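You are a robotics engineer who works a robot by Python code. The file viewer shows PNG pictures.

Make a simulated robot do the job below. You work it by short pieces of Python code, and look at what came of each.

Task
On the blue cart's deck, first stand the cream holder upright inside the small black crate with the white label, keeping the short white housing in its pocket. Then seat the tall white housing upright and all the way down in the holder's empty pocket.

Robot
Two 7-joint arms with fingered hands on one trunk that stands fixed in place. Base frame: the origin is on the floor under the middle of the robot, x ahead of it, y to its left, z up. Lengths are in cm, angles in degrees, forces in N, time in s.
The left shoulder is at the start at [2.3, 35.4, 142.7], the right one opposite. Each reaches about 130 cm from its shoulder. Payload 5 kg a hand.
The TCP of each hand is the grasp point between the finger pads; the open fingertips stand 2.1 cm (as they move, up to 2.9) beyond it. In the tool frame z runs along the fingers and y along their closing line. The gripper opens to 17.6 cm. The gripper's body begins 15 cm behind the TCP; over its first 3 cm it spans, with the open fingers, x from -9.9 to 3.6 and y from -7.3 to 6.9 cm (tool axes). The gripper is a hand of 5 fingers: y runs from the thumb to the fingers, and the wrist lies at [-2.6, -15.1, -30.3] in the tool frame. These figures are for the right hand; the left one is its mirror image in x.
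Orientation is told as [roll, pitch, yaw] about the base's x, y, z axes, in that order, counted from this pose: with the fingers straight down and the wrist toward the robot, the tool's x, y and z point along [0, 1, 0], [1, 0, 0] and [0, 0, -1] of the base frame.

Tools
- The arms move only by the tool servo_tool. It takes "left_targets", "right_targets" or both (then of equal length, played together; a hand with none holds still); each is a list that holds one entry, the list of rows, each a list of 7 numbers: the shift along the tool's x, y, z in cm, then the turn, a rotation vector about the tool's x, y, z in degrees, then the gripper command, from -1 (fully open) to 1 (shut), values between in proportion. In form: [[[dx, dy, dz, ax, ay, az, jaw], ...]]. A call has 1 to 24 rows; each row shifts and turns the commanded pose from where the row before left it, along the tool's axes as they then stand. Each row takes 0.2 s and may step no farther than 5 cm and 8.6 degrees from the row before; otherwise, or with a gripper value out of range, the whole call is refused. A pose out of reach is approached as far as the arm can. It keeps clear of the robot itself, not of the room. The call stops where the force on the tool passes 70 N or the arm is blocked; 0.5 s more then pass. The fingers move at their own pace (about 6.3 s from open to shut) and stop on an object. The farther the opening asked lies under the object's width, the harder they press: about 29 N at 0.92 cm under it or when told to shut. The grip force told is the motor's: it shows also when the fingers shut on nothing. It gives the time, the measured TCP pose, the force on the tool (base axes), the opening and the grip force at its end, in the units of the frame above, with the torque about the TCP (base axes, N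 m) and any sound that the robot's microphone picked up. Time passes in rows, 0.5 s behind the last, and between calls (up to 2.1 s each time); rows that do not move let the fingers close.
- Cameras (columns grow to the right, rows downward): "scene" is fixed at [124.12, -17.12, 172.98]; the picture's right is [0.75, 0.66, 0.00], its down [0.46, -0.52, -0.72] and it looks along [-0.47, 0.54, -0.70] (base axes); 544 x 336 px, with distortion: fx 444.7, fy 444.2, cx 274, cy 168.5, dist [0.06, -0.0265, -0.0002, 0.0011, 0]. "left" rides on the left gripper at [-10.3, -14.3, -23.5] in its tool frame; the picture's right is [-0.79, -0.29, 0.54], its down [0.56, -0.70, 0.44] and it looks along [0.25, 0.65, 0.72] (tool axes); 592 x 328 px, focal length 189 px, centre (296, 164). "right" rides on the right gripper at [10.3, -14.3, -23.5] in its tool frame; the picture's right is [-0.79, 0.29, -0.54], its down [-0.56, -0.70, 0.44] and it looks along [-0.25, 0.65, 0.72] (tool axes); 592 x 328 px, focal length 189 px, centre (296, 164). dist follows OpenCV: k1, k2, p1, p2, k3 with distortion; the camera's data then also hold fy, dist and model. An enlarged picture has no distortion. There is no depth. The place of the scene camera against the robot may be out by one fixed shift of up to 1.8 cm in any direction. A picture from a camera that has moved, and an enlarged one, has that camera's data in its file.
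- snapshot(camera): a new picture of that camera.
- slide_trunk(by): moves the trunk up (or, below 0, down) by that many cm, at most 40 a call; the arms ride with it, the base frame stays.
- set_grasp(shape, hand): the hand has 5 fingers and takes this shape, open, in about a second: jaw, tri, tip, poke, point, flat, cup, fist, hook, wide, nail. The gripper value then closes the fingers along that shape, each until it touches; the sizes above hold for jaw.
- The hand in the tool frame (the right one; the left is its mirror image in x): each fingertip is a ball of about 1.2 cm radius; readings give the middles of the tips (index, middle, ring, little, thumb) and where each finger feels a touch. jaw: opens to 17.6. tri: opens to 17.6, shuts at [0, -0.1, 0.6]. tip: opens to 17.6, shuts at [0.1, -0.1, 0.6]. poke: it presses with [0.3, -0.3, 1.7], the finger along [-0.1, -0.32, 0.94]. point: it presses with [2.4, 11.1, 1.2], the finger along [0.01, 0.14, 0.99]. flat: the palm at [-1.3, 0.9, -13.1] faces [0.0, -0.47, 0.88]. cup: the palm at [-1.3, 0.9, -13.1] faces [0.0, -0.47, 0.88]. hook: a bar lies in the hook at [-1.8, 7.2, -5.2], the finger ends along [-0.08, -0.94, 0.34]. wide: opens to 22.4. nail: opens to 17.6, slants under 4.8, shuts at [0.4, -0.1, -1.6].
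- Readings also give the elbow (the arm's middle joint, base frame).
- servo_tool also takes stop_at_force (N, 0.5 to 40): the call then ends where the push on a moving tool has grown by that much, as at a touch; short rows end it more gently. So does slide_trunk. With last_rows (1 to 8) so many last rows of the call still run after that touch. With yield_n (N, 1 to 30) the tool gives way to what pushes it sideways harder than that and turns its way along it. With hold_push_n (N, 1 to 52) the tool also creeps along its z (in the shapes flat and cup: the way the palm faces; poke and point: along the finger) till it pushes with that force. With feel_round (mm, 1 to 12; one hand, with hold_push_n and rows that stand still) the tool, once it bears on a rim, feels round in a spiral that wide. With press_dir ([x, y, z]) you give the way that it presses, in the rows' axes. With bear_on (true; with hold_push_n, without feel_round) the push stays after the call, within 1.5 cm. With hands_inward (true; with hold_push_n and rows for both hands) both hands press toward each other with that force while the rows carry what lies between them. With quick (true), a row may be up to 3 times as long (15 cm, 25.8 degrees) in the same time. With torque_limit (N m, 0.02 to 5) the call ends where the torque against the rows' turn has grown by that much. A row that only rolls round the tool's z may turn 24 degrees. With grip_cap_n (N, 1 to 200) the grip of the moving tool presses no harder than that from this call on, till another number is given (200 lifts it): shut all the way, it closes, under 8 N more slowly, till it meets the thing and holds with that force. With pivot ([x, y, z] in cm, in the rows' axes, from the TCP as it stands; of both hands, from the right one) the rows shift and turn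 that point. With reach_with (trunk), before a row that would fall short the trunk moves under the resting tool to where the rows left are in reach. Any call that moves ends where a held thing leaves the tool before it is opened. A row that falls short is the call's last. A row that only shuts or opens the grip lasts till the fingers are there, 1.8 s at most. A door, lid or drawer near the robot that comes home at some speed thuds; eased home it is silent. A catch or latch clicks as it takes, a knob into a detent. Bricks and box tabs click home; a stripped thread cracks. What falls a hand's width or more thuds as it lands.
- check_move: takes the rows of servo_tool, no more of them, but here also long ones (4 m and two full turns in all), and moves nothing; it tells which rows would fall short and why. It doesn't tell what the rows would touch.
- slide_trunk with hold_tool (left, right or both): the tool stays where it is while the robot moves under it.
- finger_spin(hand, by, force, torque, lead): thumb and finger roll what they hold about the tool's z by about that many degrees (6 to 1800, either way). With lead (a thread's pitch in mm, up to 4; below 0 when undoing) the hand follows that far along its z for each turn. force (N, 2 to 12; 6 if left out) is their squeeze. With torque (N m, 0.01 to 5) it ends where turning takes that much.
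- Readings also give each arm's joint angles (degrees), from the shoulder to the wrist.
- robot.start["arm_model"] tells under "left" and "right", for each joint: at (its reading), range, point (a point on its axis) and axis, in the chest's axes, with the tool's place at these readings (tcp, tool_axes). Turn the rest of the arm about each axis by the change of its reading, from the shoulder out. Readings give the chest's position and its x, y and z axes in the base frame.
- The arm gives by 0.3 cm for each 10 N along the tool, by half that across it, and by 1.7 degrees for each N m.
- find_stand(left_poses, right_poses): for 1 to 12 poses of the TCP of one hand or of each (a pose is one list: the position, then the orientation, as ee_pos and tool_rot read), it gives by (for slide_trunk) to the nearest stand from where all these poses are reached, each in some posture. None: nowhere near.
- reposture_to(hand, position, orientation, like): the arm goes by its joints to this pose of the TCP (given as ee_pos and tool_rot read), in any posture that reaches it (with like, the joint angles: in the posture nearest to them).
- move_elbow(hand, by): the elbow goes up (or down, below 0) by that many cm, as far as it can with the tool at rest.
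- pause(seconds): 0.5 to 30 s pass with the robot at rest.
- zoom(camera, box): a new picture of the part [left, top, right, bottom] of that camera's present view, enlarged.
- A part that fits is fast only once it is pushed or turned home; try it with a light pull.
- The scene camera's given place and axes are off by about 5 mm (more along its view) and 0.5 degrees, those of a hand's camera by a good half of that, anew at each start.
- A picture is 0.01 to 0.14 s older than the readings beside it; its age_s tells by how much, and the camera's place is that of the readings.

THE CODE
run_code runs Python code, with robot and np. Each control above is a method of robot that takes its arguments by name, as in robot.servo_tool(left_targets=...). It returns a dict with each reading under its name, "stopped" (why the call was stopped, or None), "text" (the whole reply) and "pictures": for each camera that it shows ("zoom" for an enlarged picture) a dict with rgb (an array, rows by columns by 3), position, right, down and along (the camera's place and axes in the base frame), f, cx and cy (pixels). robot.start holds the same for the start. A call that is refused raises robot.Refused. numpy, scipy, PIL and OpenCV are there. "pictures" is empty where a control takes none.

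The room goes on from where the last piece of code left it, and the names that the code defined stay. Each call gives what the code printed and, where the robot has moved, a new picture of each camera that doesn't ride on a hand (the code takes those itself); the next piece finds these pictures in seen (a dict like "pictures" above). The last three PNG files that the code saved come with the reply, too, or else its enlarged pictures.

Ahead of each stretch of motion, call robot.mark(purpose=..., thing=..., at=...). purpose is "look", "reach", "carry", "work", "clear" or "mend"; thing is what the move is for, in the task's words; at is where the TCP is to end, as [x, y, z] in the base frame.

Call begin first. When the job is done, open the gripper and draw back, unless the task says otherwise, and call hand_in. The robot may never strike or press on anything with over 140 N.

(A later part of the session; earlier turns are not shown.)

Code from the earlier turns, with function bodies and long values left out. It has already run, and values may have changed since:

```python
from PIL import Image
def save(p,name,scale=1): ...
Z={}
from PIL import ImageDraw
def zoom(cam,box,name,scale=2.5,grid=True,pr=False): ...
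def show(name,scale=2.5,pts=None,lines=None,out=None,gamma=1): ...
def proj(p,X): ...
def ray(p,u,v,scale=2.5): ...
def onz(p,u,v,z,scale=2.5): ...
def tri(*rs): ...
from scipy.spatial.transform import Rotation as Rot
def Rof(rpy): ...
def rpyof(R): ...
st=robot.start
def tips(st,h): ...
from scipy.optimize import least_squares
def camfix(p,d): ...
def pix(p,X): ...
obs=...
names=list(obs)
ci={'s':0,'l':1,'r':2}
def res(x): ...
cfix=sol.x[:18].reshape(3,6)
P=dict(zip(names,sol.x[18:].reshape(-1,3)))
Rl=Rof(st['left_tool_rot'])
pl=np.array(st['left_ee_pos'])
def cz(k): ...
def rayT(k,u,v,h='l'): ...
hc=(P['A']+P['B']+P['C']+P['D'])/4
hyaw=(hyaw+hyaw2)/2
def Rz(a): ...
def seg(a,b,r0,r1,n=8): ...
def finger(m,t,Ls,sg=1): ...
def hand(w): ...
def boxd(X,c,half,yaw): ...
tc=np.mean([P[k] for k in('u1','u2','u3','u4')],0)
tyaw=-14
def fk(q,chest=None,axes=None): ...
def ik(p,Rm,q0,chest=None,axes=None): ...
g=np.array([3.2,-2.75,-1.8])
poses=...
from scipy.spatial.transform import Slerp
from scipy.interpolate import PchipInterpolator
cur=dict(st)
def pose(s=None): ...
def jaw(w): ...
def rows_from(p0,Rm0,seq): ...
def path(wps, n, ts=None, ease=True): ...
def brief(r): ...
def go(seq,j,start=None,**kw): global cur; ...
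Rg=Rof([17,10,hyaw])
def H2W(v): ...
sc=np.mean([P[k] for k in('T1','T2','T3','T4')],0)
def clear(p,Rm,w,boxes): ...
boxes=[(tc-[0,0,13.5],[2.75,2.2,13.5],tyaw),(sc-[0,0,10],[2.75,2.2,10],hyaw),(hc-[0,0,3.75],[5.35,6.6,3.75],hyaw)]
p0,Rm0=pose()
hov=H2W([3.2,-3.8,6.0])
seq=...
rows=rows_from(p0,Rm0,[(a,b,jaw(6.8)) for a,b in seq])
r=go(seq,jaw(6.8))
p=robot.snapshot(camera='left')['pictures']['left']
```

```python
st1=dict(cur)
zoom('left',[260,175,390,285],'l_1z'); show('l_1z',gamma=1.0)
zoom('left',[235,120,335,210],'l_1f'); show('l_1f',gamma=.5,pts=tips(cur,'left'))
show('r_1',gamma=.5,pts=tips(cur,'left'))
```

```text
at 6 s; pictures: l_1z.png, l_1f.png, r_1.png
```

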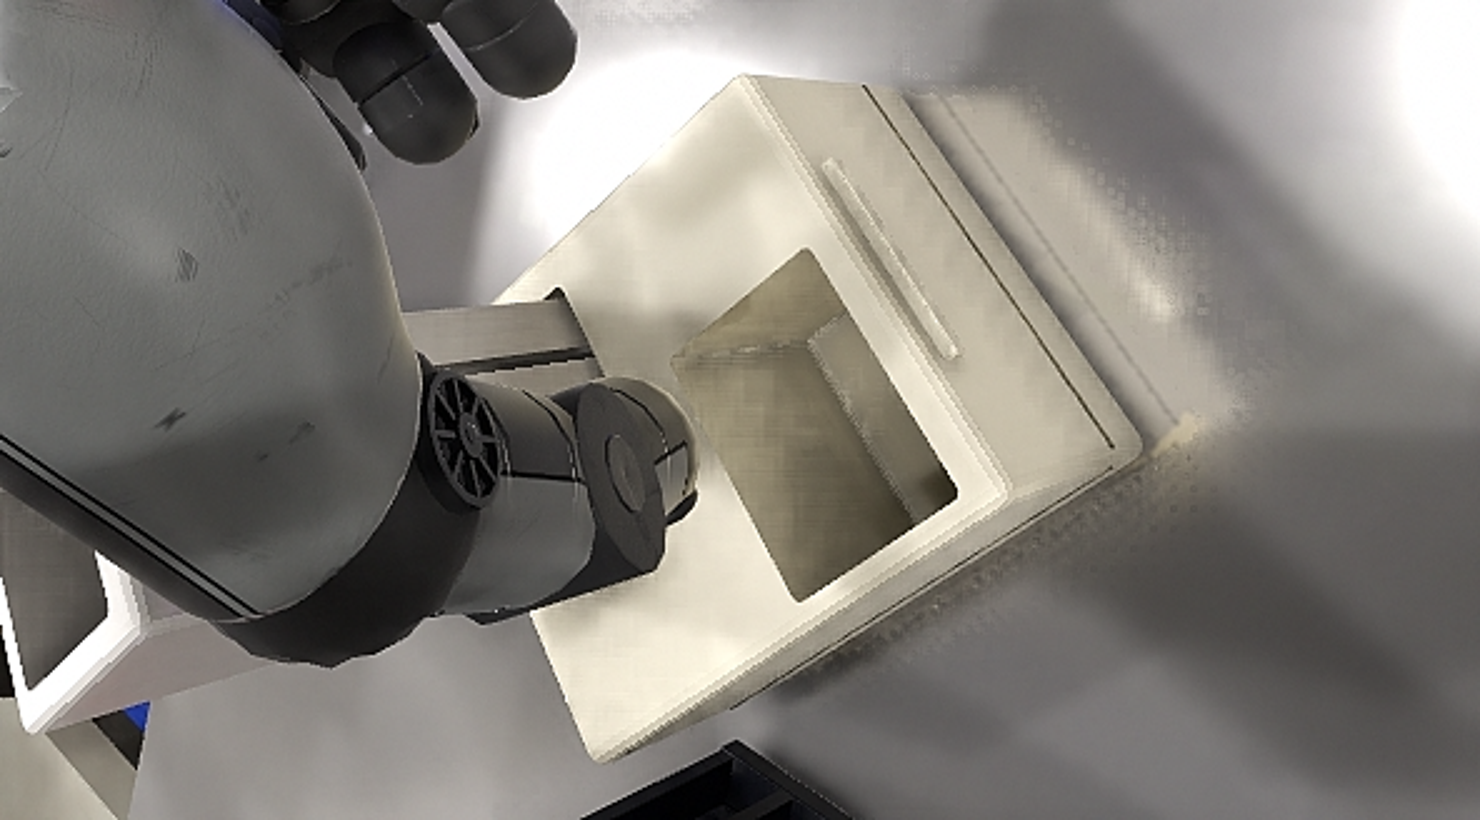

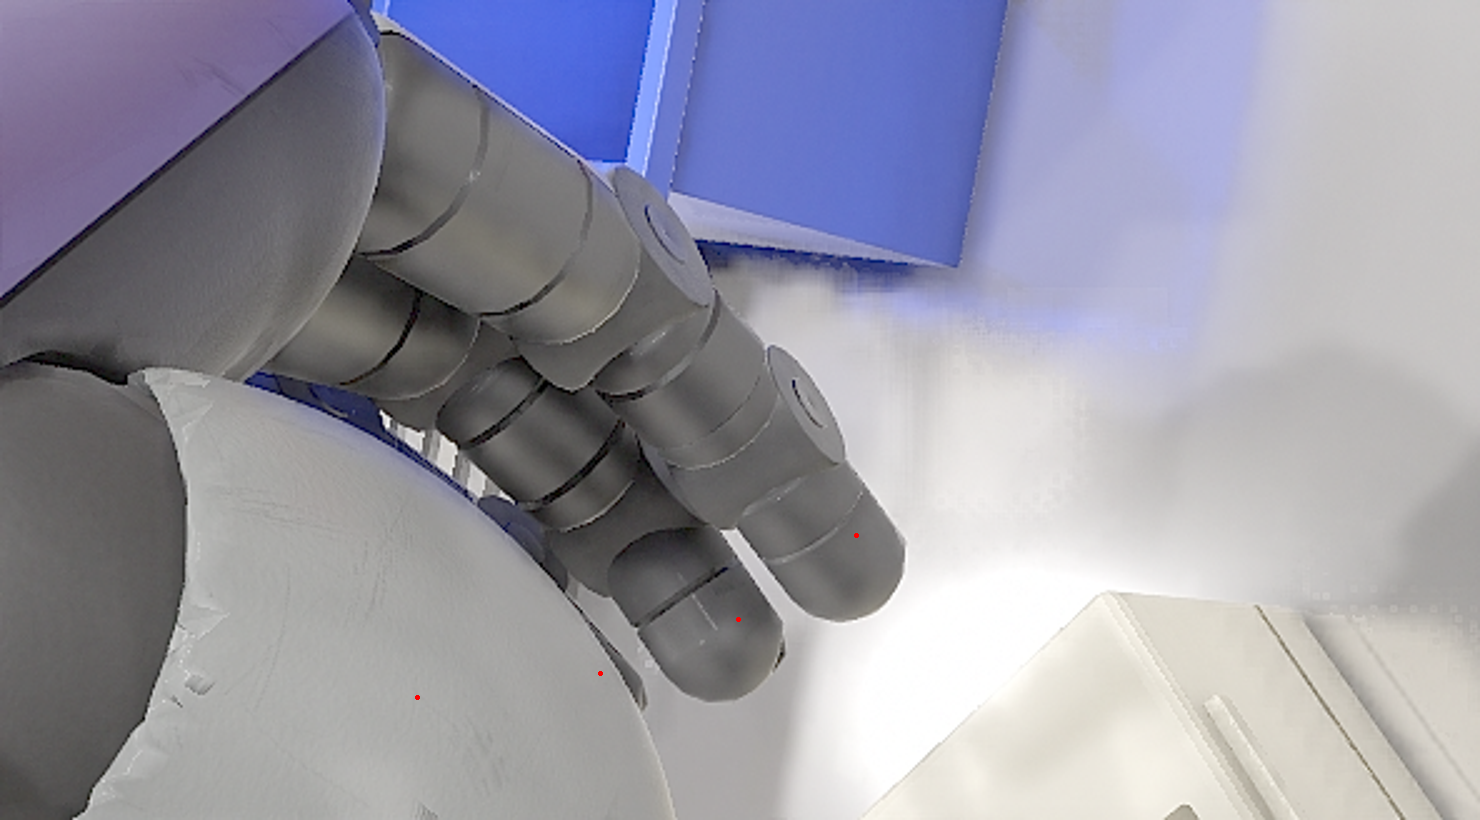

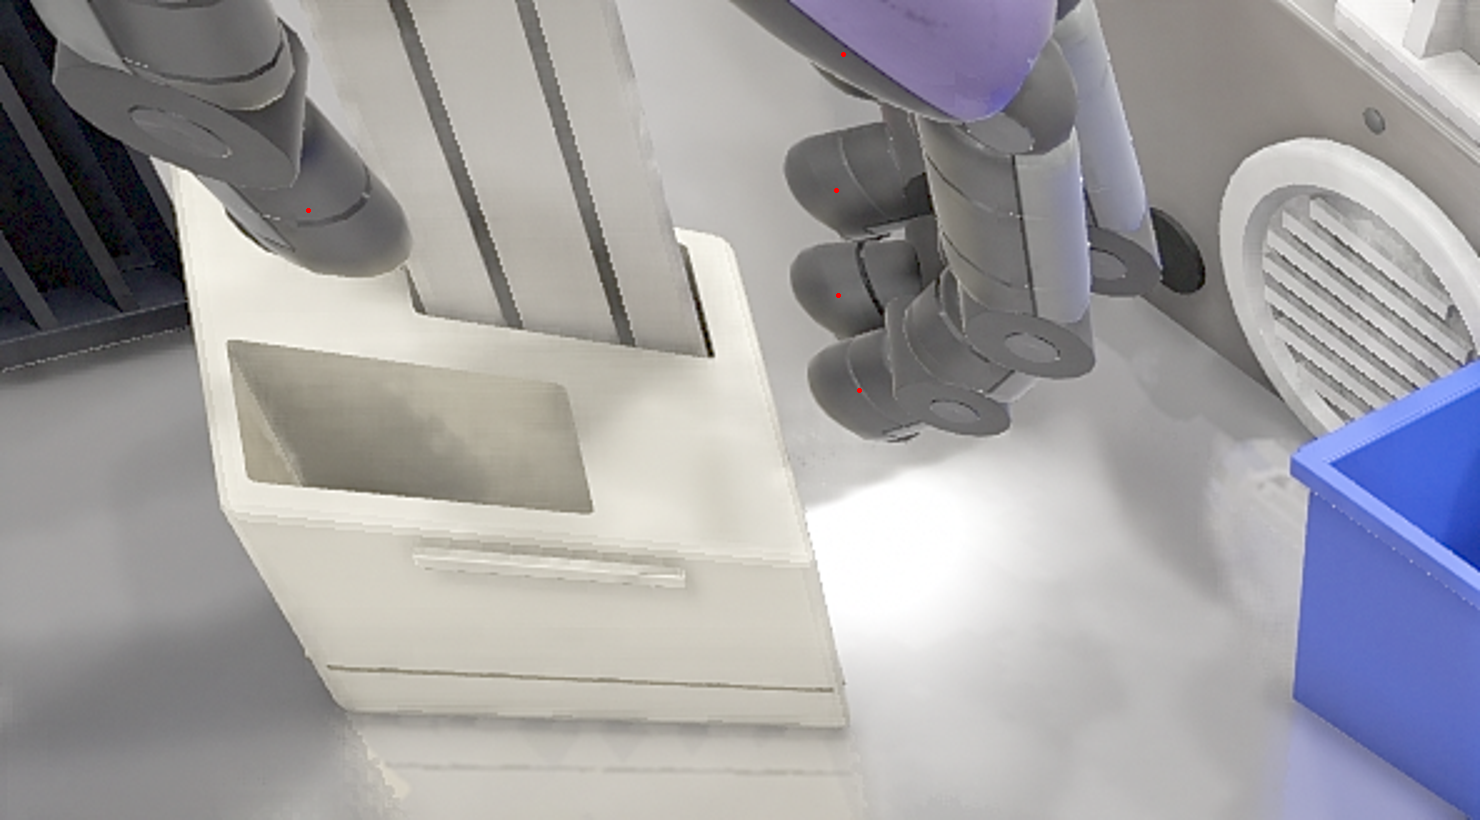

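```python
def camfix(p,d):
    B=np.c_[p['right'],p['down'],p['along']]
    Rm=Rot.from_rotvec(np.radians(B@d[3:6])).as_matrix()
    q=dict(p); q['position']=p['position']+B@d[:3]
    for k in('right','down','along'): q[k]=Rm@p[k]
    return q
for n,u,v in [('B',742,74),('A',1005,497),('D',597,765),('P1',960,496),('P2',807,246),('P3',668,358),('P4',796,604),('Q2',558,286),('Ab',1145,450),('T1',140,632),('T4',28,737)]: obs[n].append(('l_1z',u,v))
obs['bin'].append(('l_1f',961,266))
obs['P3f']=[('l_1z',807,343),('s_hold',602,459)]
obs['iPIP']=[('l_1f',664,235),('r_1',1030,345)]
obs['iDIP']=[('l_1f',809,402),('r_1',953,411)]
obs['tIP']=[('l_1z',625,472),('r_1',180,131)]
obs['c1']=[('s_lh',730,523),('l_h',868,368)];obs['c2']=[('s_lh',774,662),('l_h',968,440)];obs['c3']=[('s_lh',322,383),('l_h2',983,603)];obs['c4']=[('s_lh',337,245),('l_h2',846,458)]
t1=tips(st1,'left')
known=[('s_lh',349,454,tips(st,'left')[4],8),('s_lh',829,733,tips(st,'left')[0],6),('s_rh',551,676,tips(st,'right')[3],12),('s_rh',945,478,tips(st,'right')[0],12),
 ('l_1f',836,550,t1[0],8),('l_1f',714,631,t1[1],8),('r_1',860,388,t1[0],8),('r_1',842,290,t1[1],8)]
def bundle():
    global cfix,P,names
    names=list(obs)
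    X0=np.array([tri(*[ray(Z[o[0]],o[1],o[2]) for o in obs[n]])[0] for n in names])
    used={o[0] for n in names for o in obs[n]}|{k[0] for k in known}
    def res(x):
        c=x[:18].reshape(3,6); X=x[18:].reshape(-1,3); r=[]
        C={k:camfix(Z[k],c[ci[k[0]]]) for k in used}
        for n,Xi in zip(names,X):
            for k,u,v in obs[n]: r+=list((pix(C[k],Xi)-(u,v))/(4 if n[0] in 'ABCDTU' else 2.5))
        for k,u,v,Xi,s_ in known: r+=list((pix(C[k],Xi)-(u,v))/s_)
        r+=list(c[0,:3]/1.1)+list(c[0,3:]/.4)
        for j in(1,2): r+=list(c[j,:3]/.25)+list(c[j,3:]/.25)
        P=dict(zip(names,X))
        r+=[(P['U1b'][2]-P['Ab'][2])/.15,(P['U1b'][2]-P['Bb'][2])/.15]
        return np.array(r)
    sol=least_squares(res,np.r_[np.zeros(18),X0.ravel()])
    cfix=sol.x[:18].reshape(3,6); P=dict(zip(names,sol.x[18:].reshape(-1,3))); print(cfix,sol.cost)
bundle()
hc=(P['A']+P['B']+P['C']+P['D'])/4; hc[2]=np.mean([P[k][2] for k in('P1','P2','P3','P4')]); print(hc)
def W2H(X): return Rz(hyaw).T@(X-hc)
for n in names: print(n,P[n],W2H(P[n]))
p1,Rm1=pose()
for n in('iPIP','iDIP','tIP'): print(n,Rm1.T@(P[n]-p1))
for n in('c1','c2','c3','c4'): print(n,Rl.T@(P[n]-pl))
print([W2H(t) for t in t1],W2H(p1))
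o,d=ray(cz('l_1z'),470,435); o=Rm1.T@(o-p1); d=Rm1.T@d
for x in(-2.2,-2.5,-2.8): print('tMCP',o+d*(x-o[0])/d[0])
X,e=tri(ray(cz('l_1z'),630,445),ray(cz('r_1'),350,218)); print('thumb ball',Rm1.T@(X-p1),e)
```

```text
[[ 0.03 -0.31  0.07 -0.69 -0.28 -0.14]
 [ 0.39 -0.26  0.    0.1  -0.08  0.15]
 [-0.15 -0.09  0.11 -0.02 -0.09 -0.06]] 93.58721784447219
[88.16 62.18 72.03]
A [79.88 60.49 71.8 ] [-5.28 -6.6  -0.23]
B [88.   53.71 71.75] [ 5.3  -6.61 -0.28]
C [96.49 63.84 71.95] [ 5.34  6.61 -0.09]
D [88.27 70.68 71.84] [-5.35  6.6  -0.2 ]
P1 [80.72 60.8  72.02] [-4.83 -5.82 -0.01]
P2 [85.23 57.07 72.02] [ 1.02 -5.8  -0.02]
P3 [88.33 60.74 72.05] [ 1.05 -1.    0.02]
P4 [83.8  64.5  72.05] [-4.84 -1.01  0.01]
Q1 [87.57 63.89 72.03] [-1.55  0.94 -0.01]
Q2 [92.12 60.21 72.01] [ 4.3   1.02 -0.02]
Ab [79.86 60.54 64.54] [-5.33 -6.58 -7.49]
Bb [88.04 53.78 64.53] [ 5.28 -6.53 -7.51]
T1 [87.89 63.99 85.78] [-1.37  1.21 13.75]
T2 [91.91 60.47 85.74] [ 3.97  1.09 13.71]
T3 [94.83 63.86 85.76] [ 4.05  5.56 13.73]
T4 [90.62 67.29 85.82] [-1.38  5.49 13.78]
U1 [62.71 56.52 91.29] [-15.93 -20.65  19.26]
U2 [67.89 55.26 91.28] [-11.14 -18.3   19.24]
U3 [68.99 59.47 91.37] [-12.99 -14.35  19.34]
U4 [63.73 60.75 91.32] [-17.86 -16.74  19.28]
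u1 [63.43 56.94 91.51] [-15.64 -19.86  19.48]
u2 [67.53 55.86 91.51] [-11.8  -18.06  19.48]
u3 [68.31 59.1  91.53] [-13.28 -15.08  19.5 ]
u4 [64.23 60.06 91.48] [-17.02 -16.96  19.44]
U1b [62.84 56.5  64.52] [-15.82 -20.58  -7.51]
K1 [58.98 72.1  79.04] [-28.76 -11.07   7.  ]
L1 [68.75 72.07 73.97] [-21.24  -4.84   1.93]
L2 [78.76 72.17 73.9 ] [-13.62   1.65   1.87]
L3 [78.87 72.15 66.81] [-13.52   1.71  -5.23]
L4 [68.75 72.   66.95] [-21.2   -4.89  -5.09]
bin [99.94 46.96 64.42] [18.79 -4.15 -7.62]
P3f [85.68 59.86 71.  ] [-0.42 -3.37 -1.04]
iPIP [91.03 49.03 81.8 ] [10.62 -8.26  9.76]
iDIP [90.83 51.3  77.96] [ 9.02 -6.65  5.92]
tIP [81.93 59.39 81.62] [-2.99 -6.13  9.59]
c1 [ 59.73  61.95 104.23] [-21.69 -18.38  32.2 ]
c2 [ 61.2   62.3  100.09] [-20.79 -17.18  28.06]
c3 [ 43.07  62.96 101.24] [-35.14 -28.28  29.2 ]
c4 [ 44.81  62.04 106.94] [-33.21 -27.87  34.9 ]
iPIP [-2.74  6.95 -5.99]
iDIP [-2.4   6.03 -1.64]
tIP [-1.42 -6.43 -2.98]
c1 [-2.83  7.53 -6.39]
c2 [-2.5   9.01 -2.26]
c3 [-1.8  -9.12 -3.37]
c4 [-2.71 -7.39 -9.07]
[array([ 7.34, -4.58,  4.39]), array([ 7.41, -1.83,  5.22]), array([7.91, 0.64, 6.67]), array([8.67, 2.56, 9.43]), array([-1.89, -3.8 ,  6.44])] [ 2.93 -3.89  6.11]
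tMCP [-2.2  -7.29 -8.73]
tMCP [-2.5  -7.54 -9.26]
tMCP [-2.8  -7.79 -9.79]
thumb ball [ 0.29 -4.36  1.17] [0.16, 0.16]
at 6 s; pictures: none, as the robot has not moved
```

```python
del obs['P3f']; bundle()
hc=(P['A']+P['B']+P['C']+P['D'])/4; hc[2]=np.mean([P[k][2] for k in('P1','P2','P3','P4')]); print(hc)
for n in ['A','B','C','D','P1','P2','P3','P4','Q1','Q2','Ab','T1','T2','T3','T4','u1','u2','u3','u4','K1','iPIP','tIP']: print(n,P[n],W2H(P[n]))
for n in('iPIP','iDIP','tIP'): print(n,Rm1.T@(P[n]-p1))
for z in (65.3,65.5,65.8,66): print(z,W2H(onz(cz('l_1z'),807,343,z)),W2H(onz(cz('s_hold'),602,459,z)))
tc=np.mean([P[k] for k in('u1','u2','u3','u4')],0); sc=np.mean([P[k] for k in('T1','T2','T3','T4')],0)
boxes=[(tc-[0,0,13.5],[2.75,2.2,13.5],tyaw),(sc-[0,0,10],[2.75,2.2,10],hyaw)]
print(W2H(p1))
# overlay of the hand model on the hand camera picture
def overlay(name,p,Rm,w,keys=None,gamma=.6):
    c=cz(name); a=(255*(c['rgb']/255.)**gamma).astype(np.uint8); im=Image.fromarray(a); im=im.resize((int(im.width*2.5),int(im.height*2.5)),Image.BICUBIC); d=ImageDraw.Draw(im)
    for k,V in hand(w).items():
        if k in('cam','wrist') or (keys and k not in keys): continue
        for v in V[::2]:
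            X=Rm@v[:3]+p; dv=X-c['position']; dist=np.linalg.norm(dv); dv/=dist
            a1=np.cross(dv,[0,0,1]);a1/=np.linalg.norm(a1);a2=np.cross(dv,a1)
            pts=[tuple(pix(c,X+v[3]*(np.cos(t)*a1+np.sin(t)*a2))) for t in np.linspace(0,2*np.pi,24)]
            d.line(pts,fill=(255,255,0) if k=='palm' else (255,0,0))
    im.save(name+'_o.png')
overlay('l_1',p1,Rm1,6.8,['palm','thumb','index']); overlay('s_1',p1,Rm1,6.8,['palm','little','index'])
for r_,l0,h in [(17,-2.75,-1.8),(17,-2.75,-2.1),(17,-2.6,-1.9),(16,-2.75,-1.9)]:
    Rm=Rof([r_,10,hyaw]); p=H2W([3.2,l0,h]); print(r_,l0,h,clear(p,Rm,5.8,boxes),'IPcap',W2H(p+Rm@[-1.42,-6.1,-2.9]),'IPother',W2H(p+Rm@[1.7,-6.1,-2.4]),'ball',W2H(p+Rm@[.1,-4.1,.9]),'iPIP',W2H(p+Rm@[-2.7,6.5,-5.9]),'tMCP',W2H(p+Rm@[-2.5,-7.4,-9.1]))
```

```text
[[-0.07 -0.42  0.01 -0.74 -0.21 -0.26]
 [ 0.41 -0.34 -0.08  0.05 -0.15  0.1 ]
 [-0.14 -0.06  0.14  0.08 -0.07 -0.08]] 16.997482236491003
[88.2  62.21 72.01]
A [79.9  60.51 71.77] [-5.28 -6.62 -0.24]
B [88.05 53.72 71.76] [ 5.32 -6.62 -0.25]
C [96.57 63.93 71.93] [ 5.33  6.68 -0.08]
D [88.29 70.69 71.84] [-5.36  6.57 -0.17]
P1 [80.75 60.82 71.99] [-4.83 -5.84 -0.02]
P2 [85.27 57.08 72.01] [ 1.04 -5.82 -0.  ]
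P3 [88.38 60.77 72.04] [ 1.06 -0.99  0.03]
P4 [83.84 64.55 72.01] [-4.85 -1.   -0.  ]
Q1 [87.64 63.97 71.99] [-1.56  0.99 -0.02]
Q2 [92.18 60.25 72.01] [4.31 1.04 0.  ]
Ab [79.89 60.56 64.5 ] [-5.32 -6.59 -7.51]
T1 [87.93 64.01 85.8 ] [-1.36  1.21 13.79]
T2 [91.96 60.52 85.81] [ 3.98  1.1  13.8 ]
T3 [94.88 63.91 85.83] [ 4.04  5.58 13.82]
T4 [90.67 67.33 85.84] [-1.38  5.5  13.83]
u1 [63.48 56.93 91.54] [-15.6  -19.89  19.53]
u2 [67.59 55.85 91.55] [-11.76 -18.09  19.54]
u3 [68.36 59.1  91.57] [-13.25 -15.1   19.56]
u4 [64.28 60.05 91.51] [-16.99 -16.98  19.5 ]
K1 [59.02 72.14 79.02] [-28.77 -11.06   7.01]
iPIP [90.99 48.99 81.87] [10.61 -8.37  9.86]
tIP [81.91 59.34 81.66] [-2.99 -6.23  9.65]
iPIP [-2.78  6.94 -6.08]
iDIP [-2.43  6.02 -1.73]
tIP [-1.45 -6.43 -3.03]
65.3 [ 1.1  -0.52 -6.71] [-5.23 -0.7  -6.71]
65.5 [ 1.05 -0.64 -6.51] [-5.08 -0.77 -6.51]
65.8 [ 0.97 -0.82 -6.21] [-4.84 -0.87 -6.21]
66 [ 0.92 -0.94 -6.01] [-4.69 -0.94 -6.01]
[ 2.92 -3.94  6.13]
17 -2.75 -1.8 [1.7, 0.8] IPcap [-2.4  -4.96  1.58] IPother [-2.32 -1.83  2.01] ball [-0.98 -2.39 -1.91] iPIP [10.44 -7.06  1.85] tMCP [-2.7  -7.8   7.34]
17 -2.75 -2.1 [1.6, 0.6] IPcap [-2.4  -4.96  1.28] IPother [-2.32 -1.83  1.71] ball [-0.98 -2.39 -2.21] iPIP [10.44 -7.06  1.55] tMCP [-2.7  -7.8   7.04]
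17 -2.6 -1.9 [1.6, 0.7] IPcap [-2.4  -4.81  1.48] IPother [-2.32 -1.68  1.91] ball [-0.98 -2.24 -2.01] iPIP [10.44 -6.91  1.75] tMCP [-2.7  -7.65  7.24]
16 -2.75 -1.9 [1.7, 0.6] IPcap [-2.39 -4.91  1.52] IPother [-2.33 -1.78  1.89] ball [-0.98 -2.41 -2.01] iPIP [10.46 -6.97  1.82] tMCP [-2.69 -7.66  7.32]
at 6 s; pictures: l_1_o.png, s_1_o.png
```

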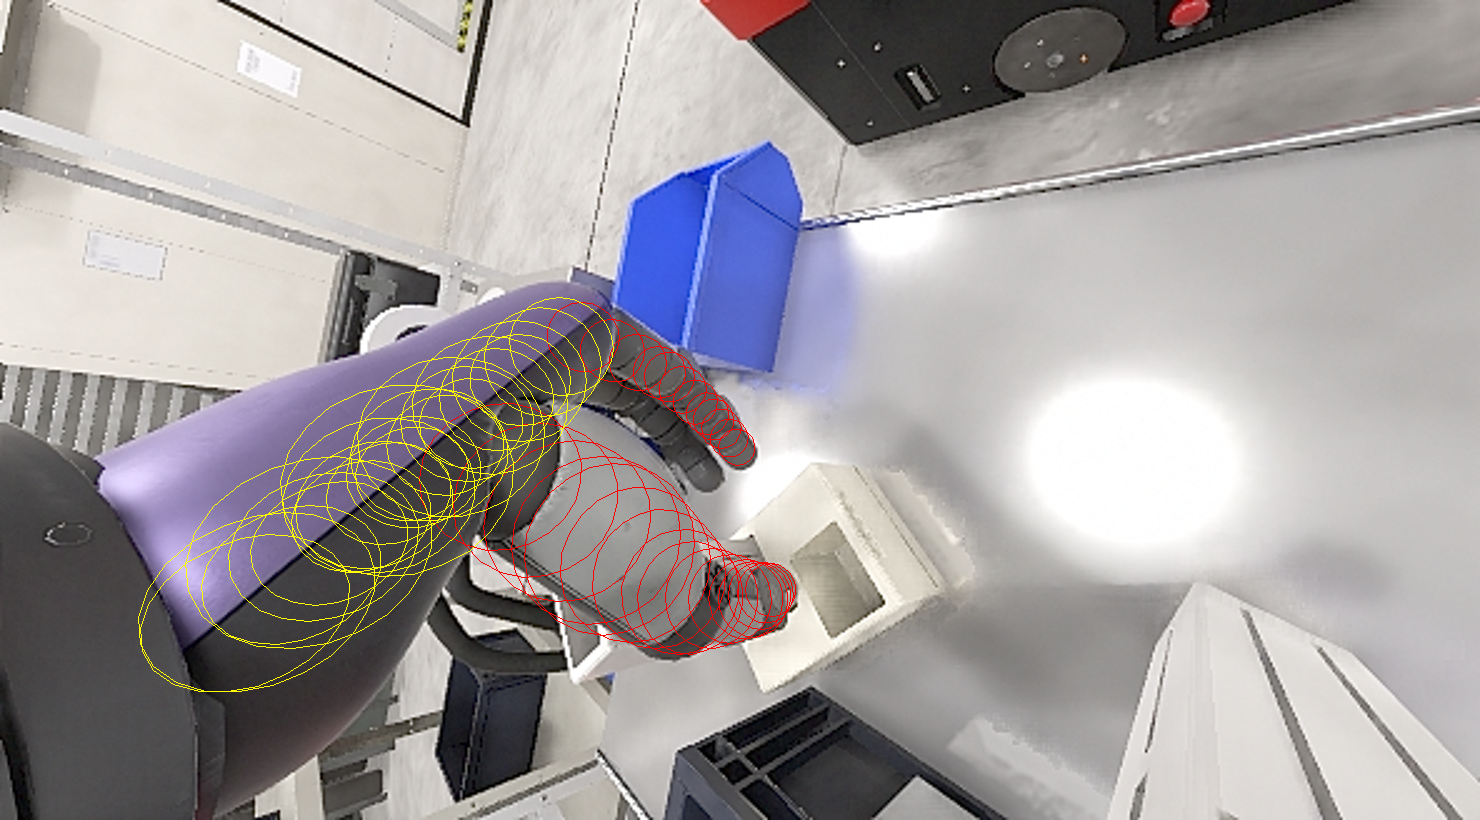

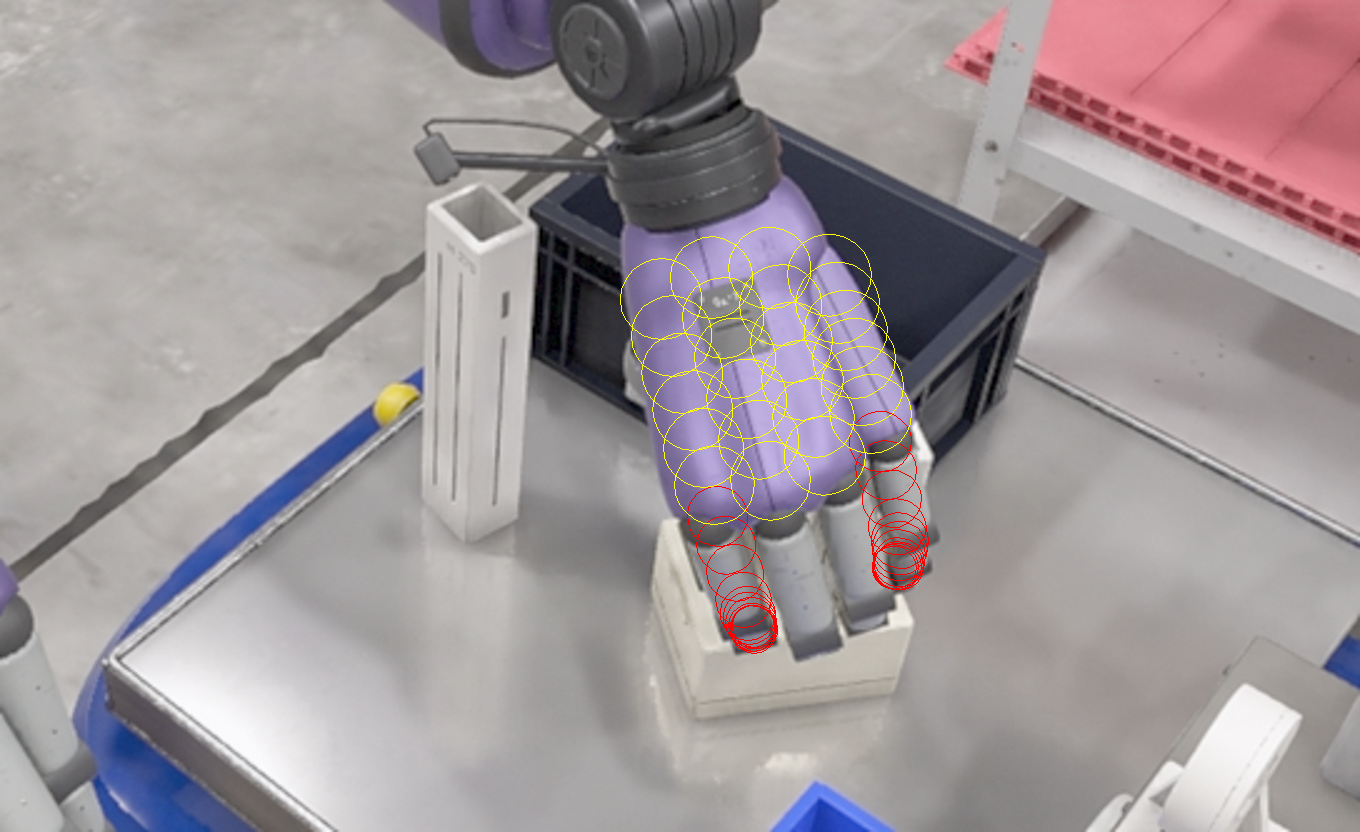

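```python
Rg=Rof([16,10,hyaw]); g=np.array([3.2,-2.9,-1.8])
robot.mark(purpose='reach',thing='cream holder',at=[float(v) for v in H2W(g)])
seq=path([pose(),(H2W([3.2,-3.05,1.8]),Rg),(H2W(g),Rg)],12)
r=go(seq,jaw(6.0),stop_at_force=5); brief(r); print(W2H(pose()[0]),[W2H(t) for t in tips(cur,'left')])
zoom('scene',[250,90,430,270],'s_2')
zoom('left',[200,120,400,300],'l_2'); show('l_2',gamma=.7)
zoom('right',[0,0,160,110],'r_2'); show('r_2',gamma=.7)
```

```text
{'stopped': None, 'time_s': 10.0, 'left_ee_pos': [88.8, 57.97, 70.29], 'left_tool_rot': [16.0, 10.3, -40.1], 'left_wrist_force': [0.3, 0.0, -0.2], 'left_wrist_torque': [-0.01, -0.01, 0.0], 'left_grip_width': 6.12, 'left_gripper_force': 0.0, 'left_shape': 'jaw', 'left_fingertips': [[-0.93, 4.28, 0.74], [1.85, 4.23, 0.64], [4.77, 4.47, 0.05], [7.38, 4.75, -2.25], [-0.02, -4.34, 0.5]], 'left_joint angles': [37.2, 32.1, -28.8, 58.7, 47.7, -54.7, -44.7], 'left_elbow': [30.76, 60.55, 109.91], "left joints allow a turn about the tool's z of": [30.0, -130.0], 'chest position': [2.44, -0.02, 142.65]}
[ 3.18 -2.88 -1.72] [array([ 7.21, -3.59, -3.44]), array([ 7.33, -0.94, -2.58]), array([ 7.82,  1.7 , -1.27]), array([8.63, 3.57, 1.56]), array([-1.18, -2.74, -1.42])]
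at 10 s; pictures: scene, s_2.png, l_2.png, r_2.png
```

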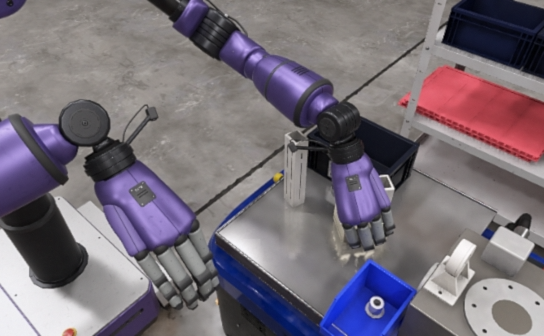

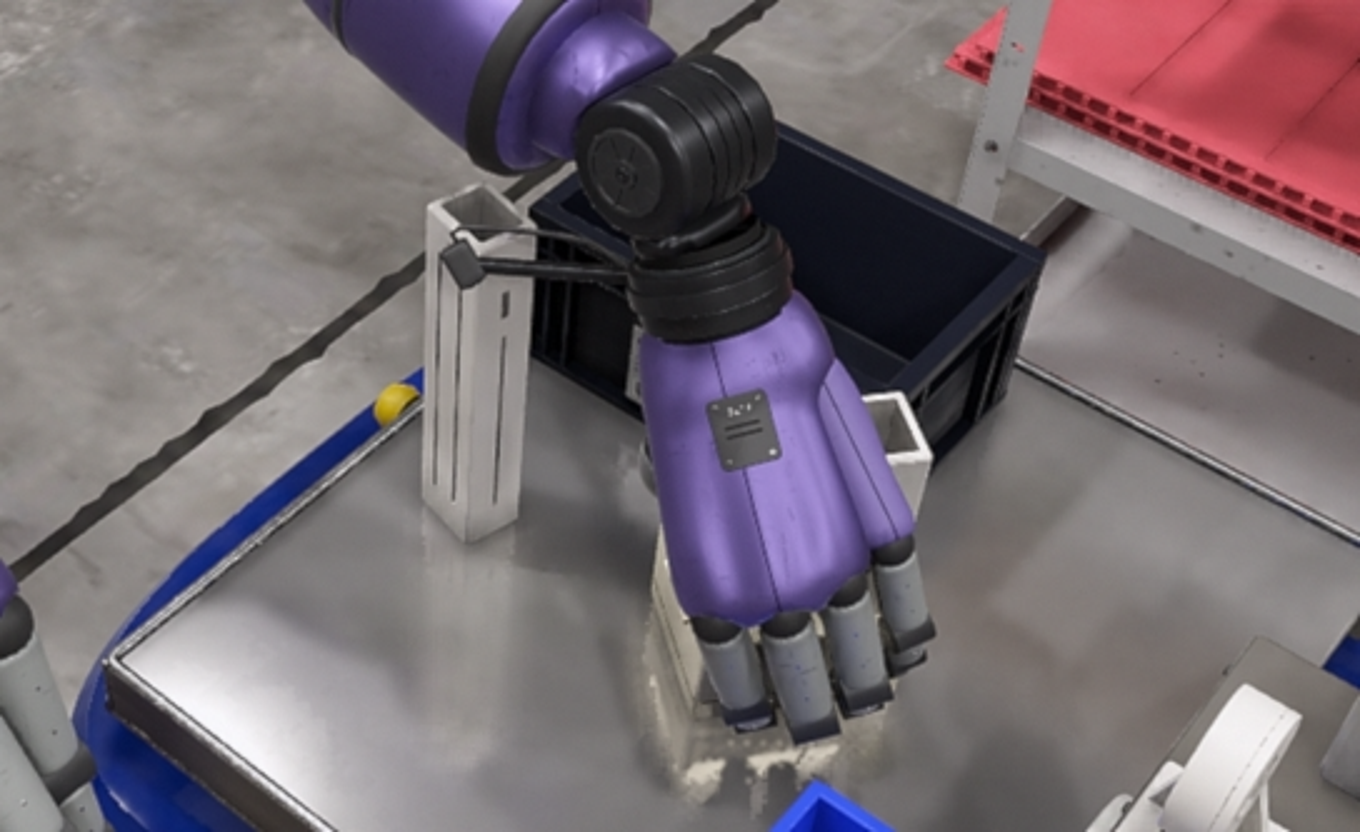

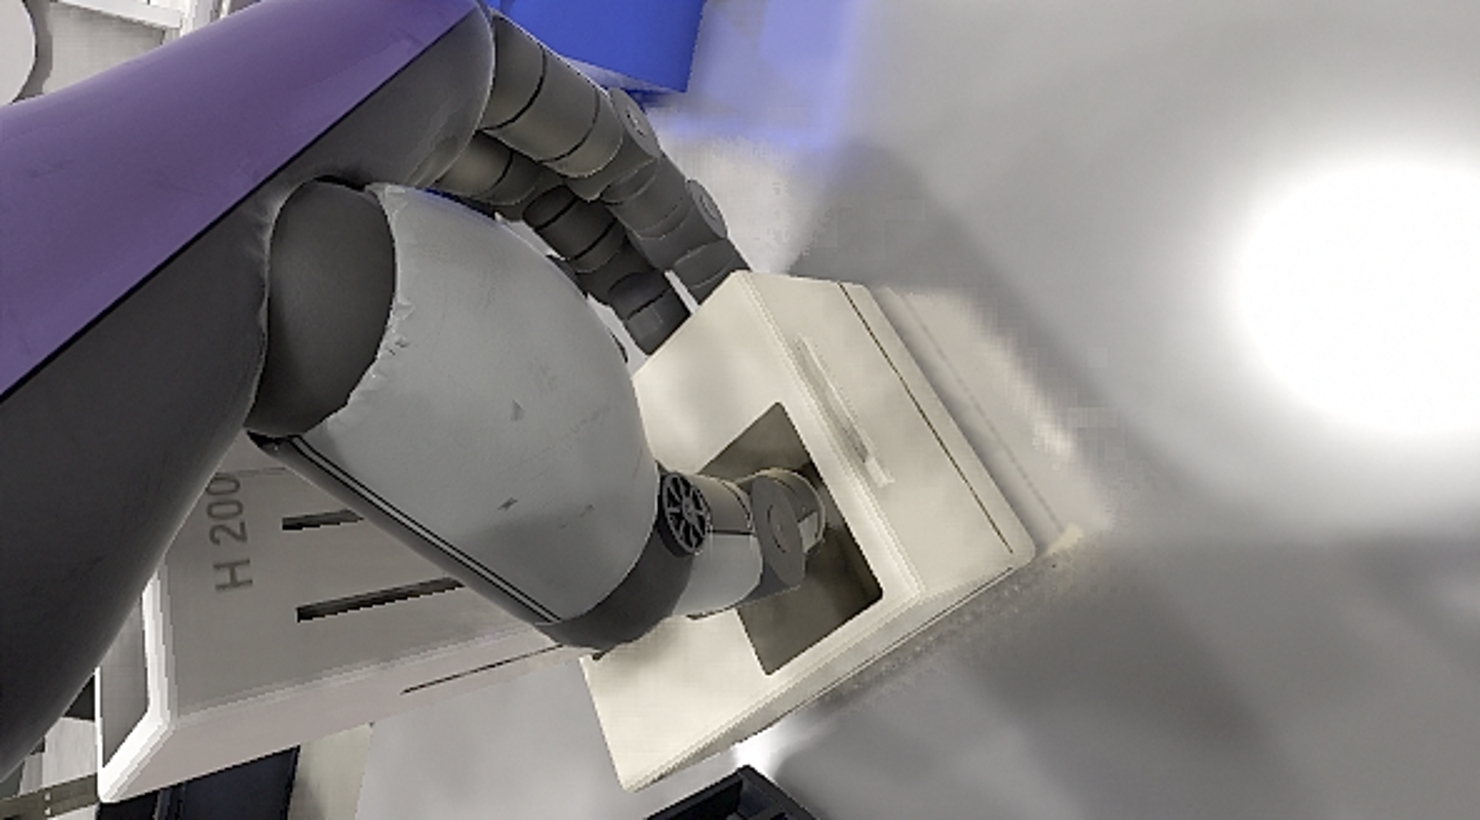

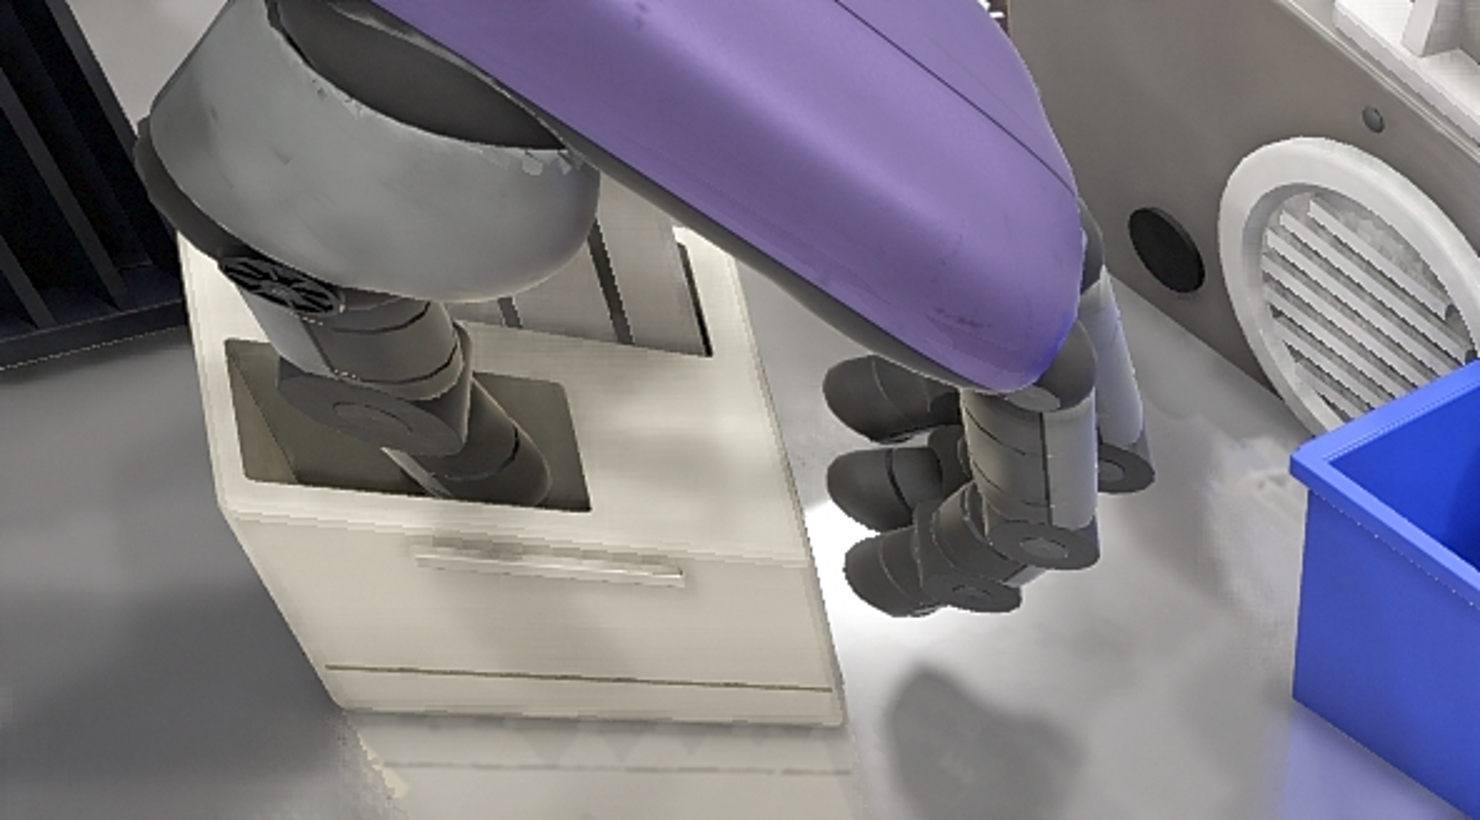

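```python
st2=dict(cur)
JH=jaw(3.2)
r=robot.servo_tool(left_targets=[[[0,0,0,0,0,0,JH]]*3]); cur=r; brief(r); print(W2H(pose()[0]),[W2H(t) for t in tips(cur,'left')])
zoom('scene',[250,90,430,270],'s_3')
zoom('left',[200,120,400,300],'l_3'); show('l_3',gamma=.7)
zoom('right',[0,0,160,110],'r_3'); show('r_3',gamma=.7)
```

```text
{'stopped': None, 'time_s': 11.7, 'left_ee_pos': [88.83, 58.05, 70.06], 'left_tool_rot': [15.9, 10.3, -40.2], 'left_wrist_force': [0.3, -0.5, 0.9], 'left_mean force': [0.14, -0.12, 0.07], 'left_wrist_torque': [-0.07, 0.03, -0.06], 'left_grip_width': 4.14, 'left_gripper_force': 28.9, 'left_shape': 'jaw', 'left_fingertips': [[-1.01, 3.3, 0.68], [2.05, 3.03, 0.59], [4.92, 2.85, 0.01], [7.47, 3.01, -2.14], [-0.12, -3.26, 0.43]], 'left_touch': [[-1.08, 2.35, 0.78], [1.85, 2.07, 0.77], [4.8, 1.86, 0.19], None, [0.05, -2.27, 0.27]], 'left_joint angles': [37.3, 32.1, -28.8, 58.6, 48.0, -54.7, -45.1], 'left_elbow': [30.76, 60.14, 110.08], "left joints allow a turn about the tool's z of": [30.0, -130.0], 'chest position': [2.46, -0.01, 142.65]}
[ 3.15 -2.8  -1.95] [array([ 6.22, -3.6 , -3.46]), array([ 6.14, -0.68, -2.5 ]), array([ 6.22,  1.92, -1.14]), array([6.89, 3.78, 1.55]), array([-0.14, -2.77, -1.81])]
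at 12 s; pictures: scene, s_3.png, l_3.png, r_3.png
```

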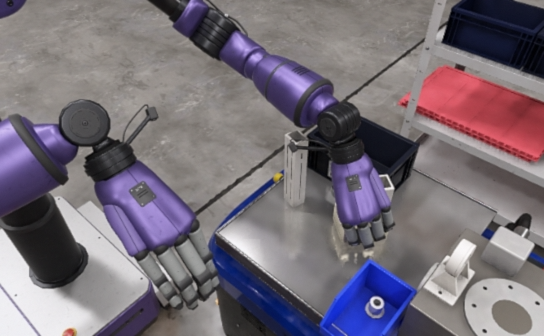

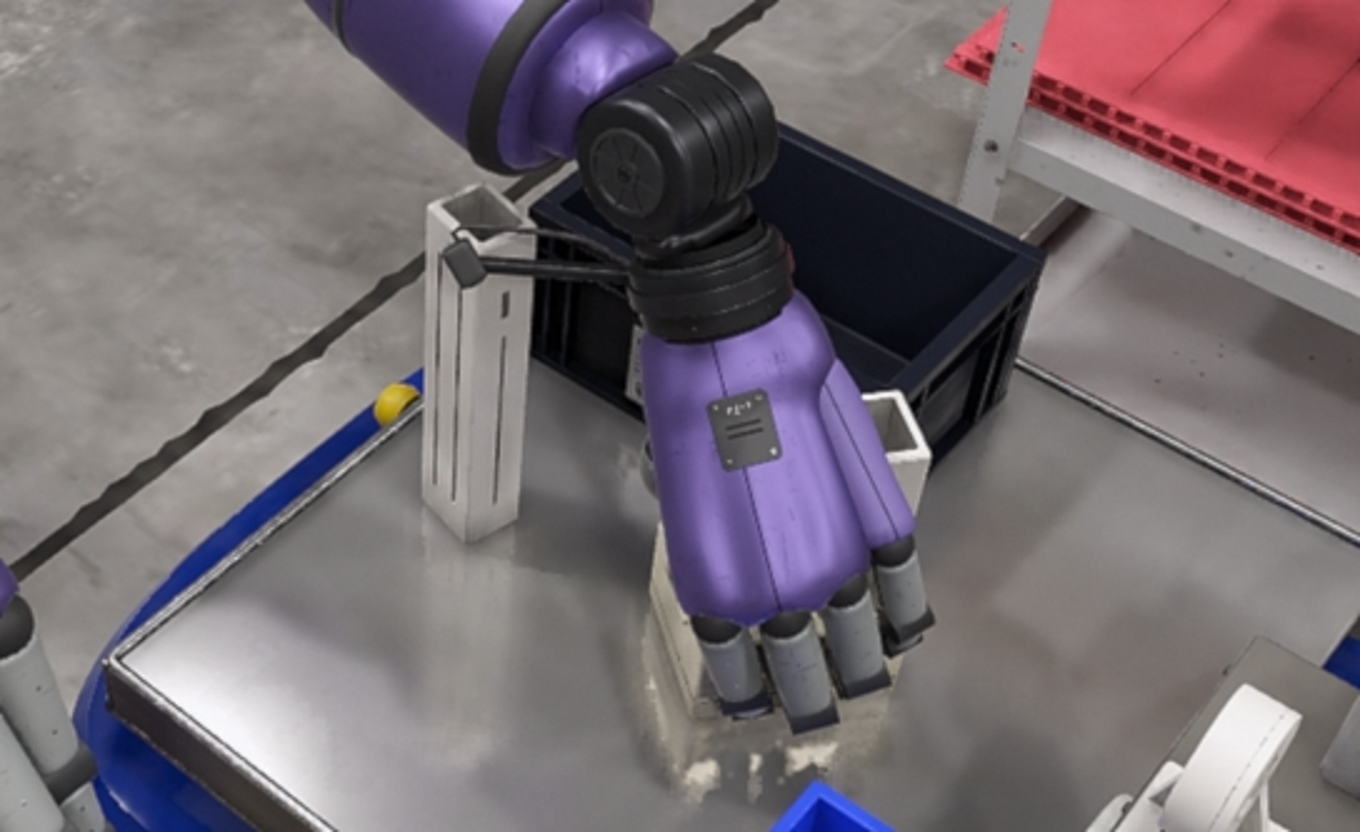

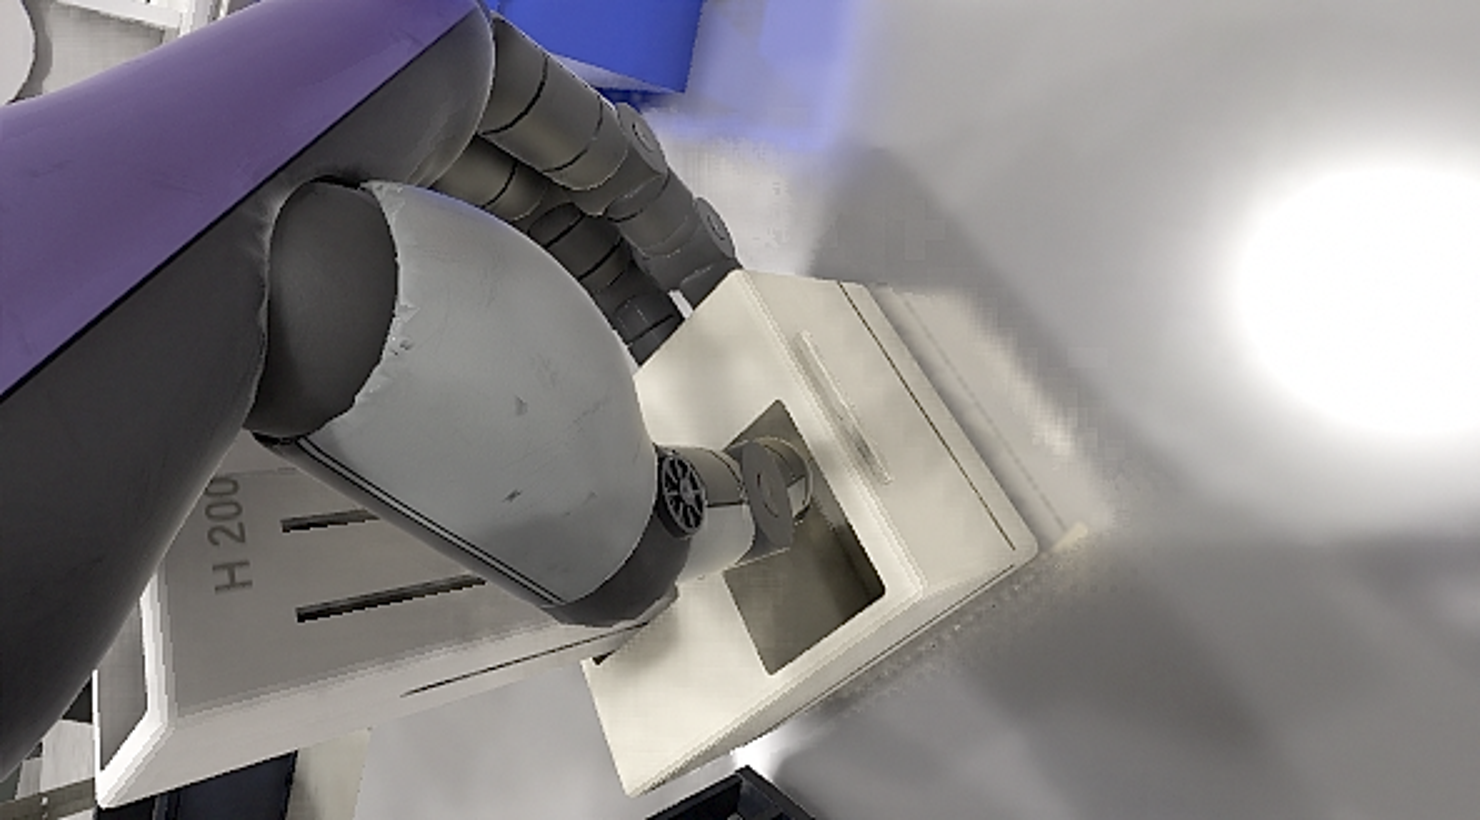

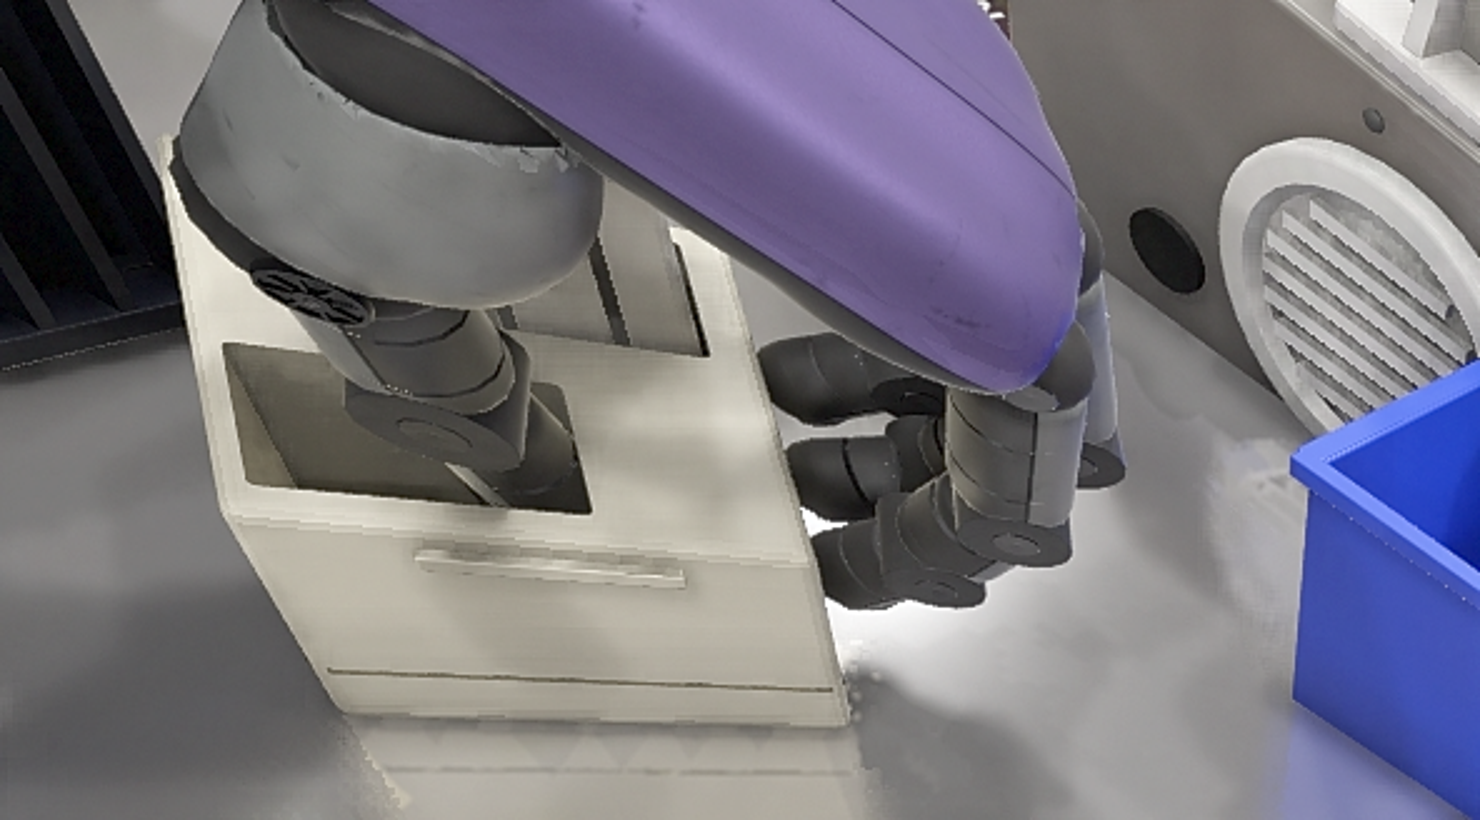

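```python
st3=dict(cur)
robot.mark(purpose='carry',thing='cream holder',at=[70.6,80.2,70.6])
p0,Rm0=pose()
r=go([(p0+[0,0,z],Rm0) for z in (0.3,0.9,1.8,2.9,4.0)],JH); brief(r)
zoom('scene',[250,90,430,270],'s_4')
zoom('left',[200,120,400,300],'l_4'); show('l_4',gamma=.7)
zoom('right',[0,0,160,110],'r_4'); show('r_4',gamma=.7)
```

```text
{'stopped': None, 'time_s': 13.2, 'left_ee_pos': [88.8, 57.9, 74.12], 'left_tool_rot': [15.7, 10.1, -40.1], 'left_wrist_force': [-0.4, -0.6, -5.1], 'left_wrist_torque': [-0.2, 0.0, 0.01], 'left_grip_width': 3.86, 'left_gripper_force': 25.5, 'left_shape': 'jaw', 'left_fingertips': [[-1.11, 3.33, 0.71], [1.92, 3.09, 0.74], [4.82, 2.72, 0.04], [7.47, 3.01, -2.14], [-0.15, -3.26, 0.58]], 'left_touch': [[-1.19, 2.42, 0.9], [1.86, 2.06, 0.95], [4.75, 1.82, 0.12], None, [-0.01, -2.25, 0.3]], 'left_joint angles': [37.3, 34.1, -28.1, 63.6, 48.0, -58.5, -42.4], 'left_elbow': [30.04, 61.65, 110.72], "left joints allow a turn about the tool's z of": [40.0, -140.0], 'chest position': [2.42, 0.13, 142.7]}
at 13 s; pictures: scene, s_4.png, l_4.png, r_4.png
```

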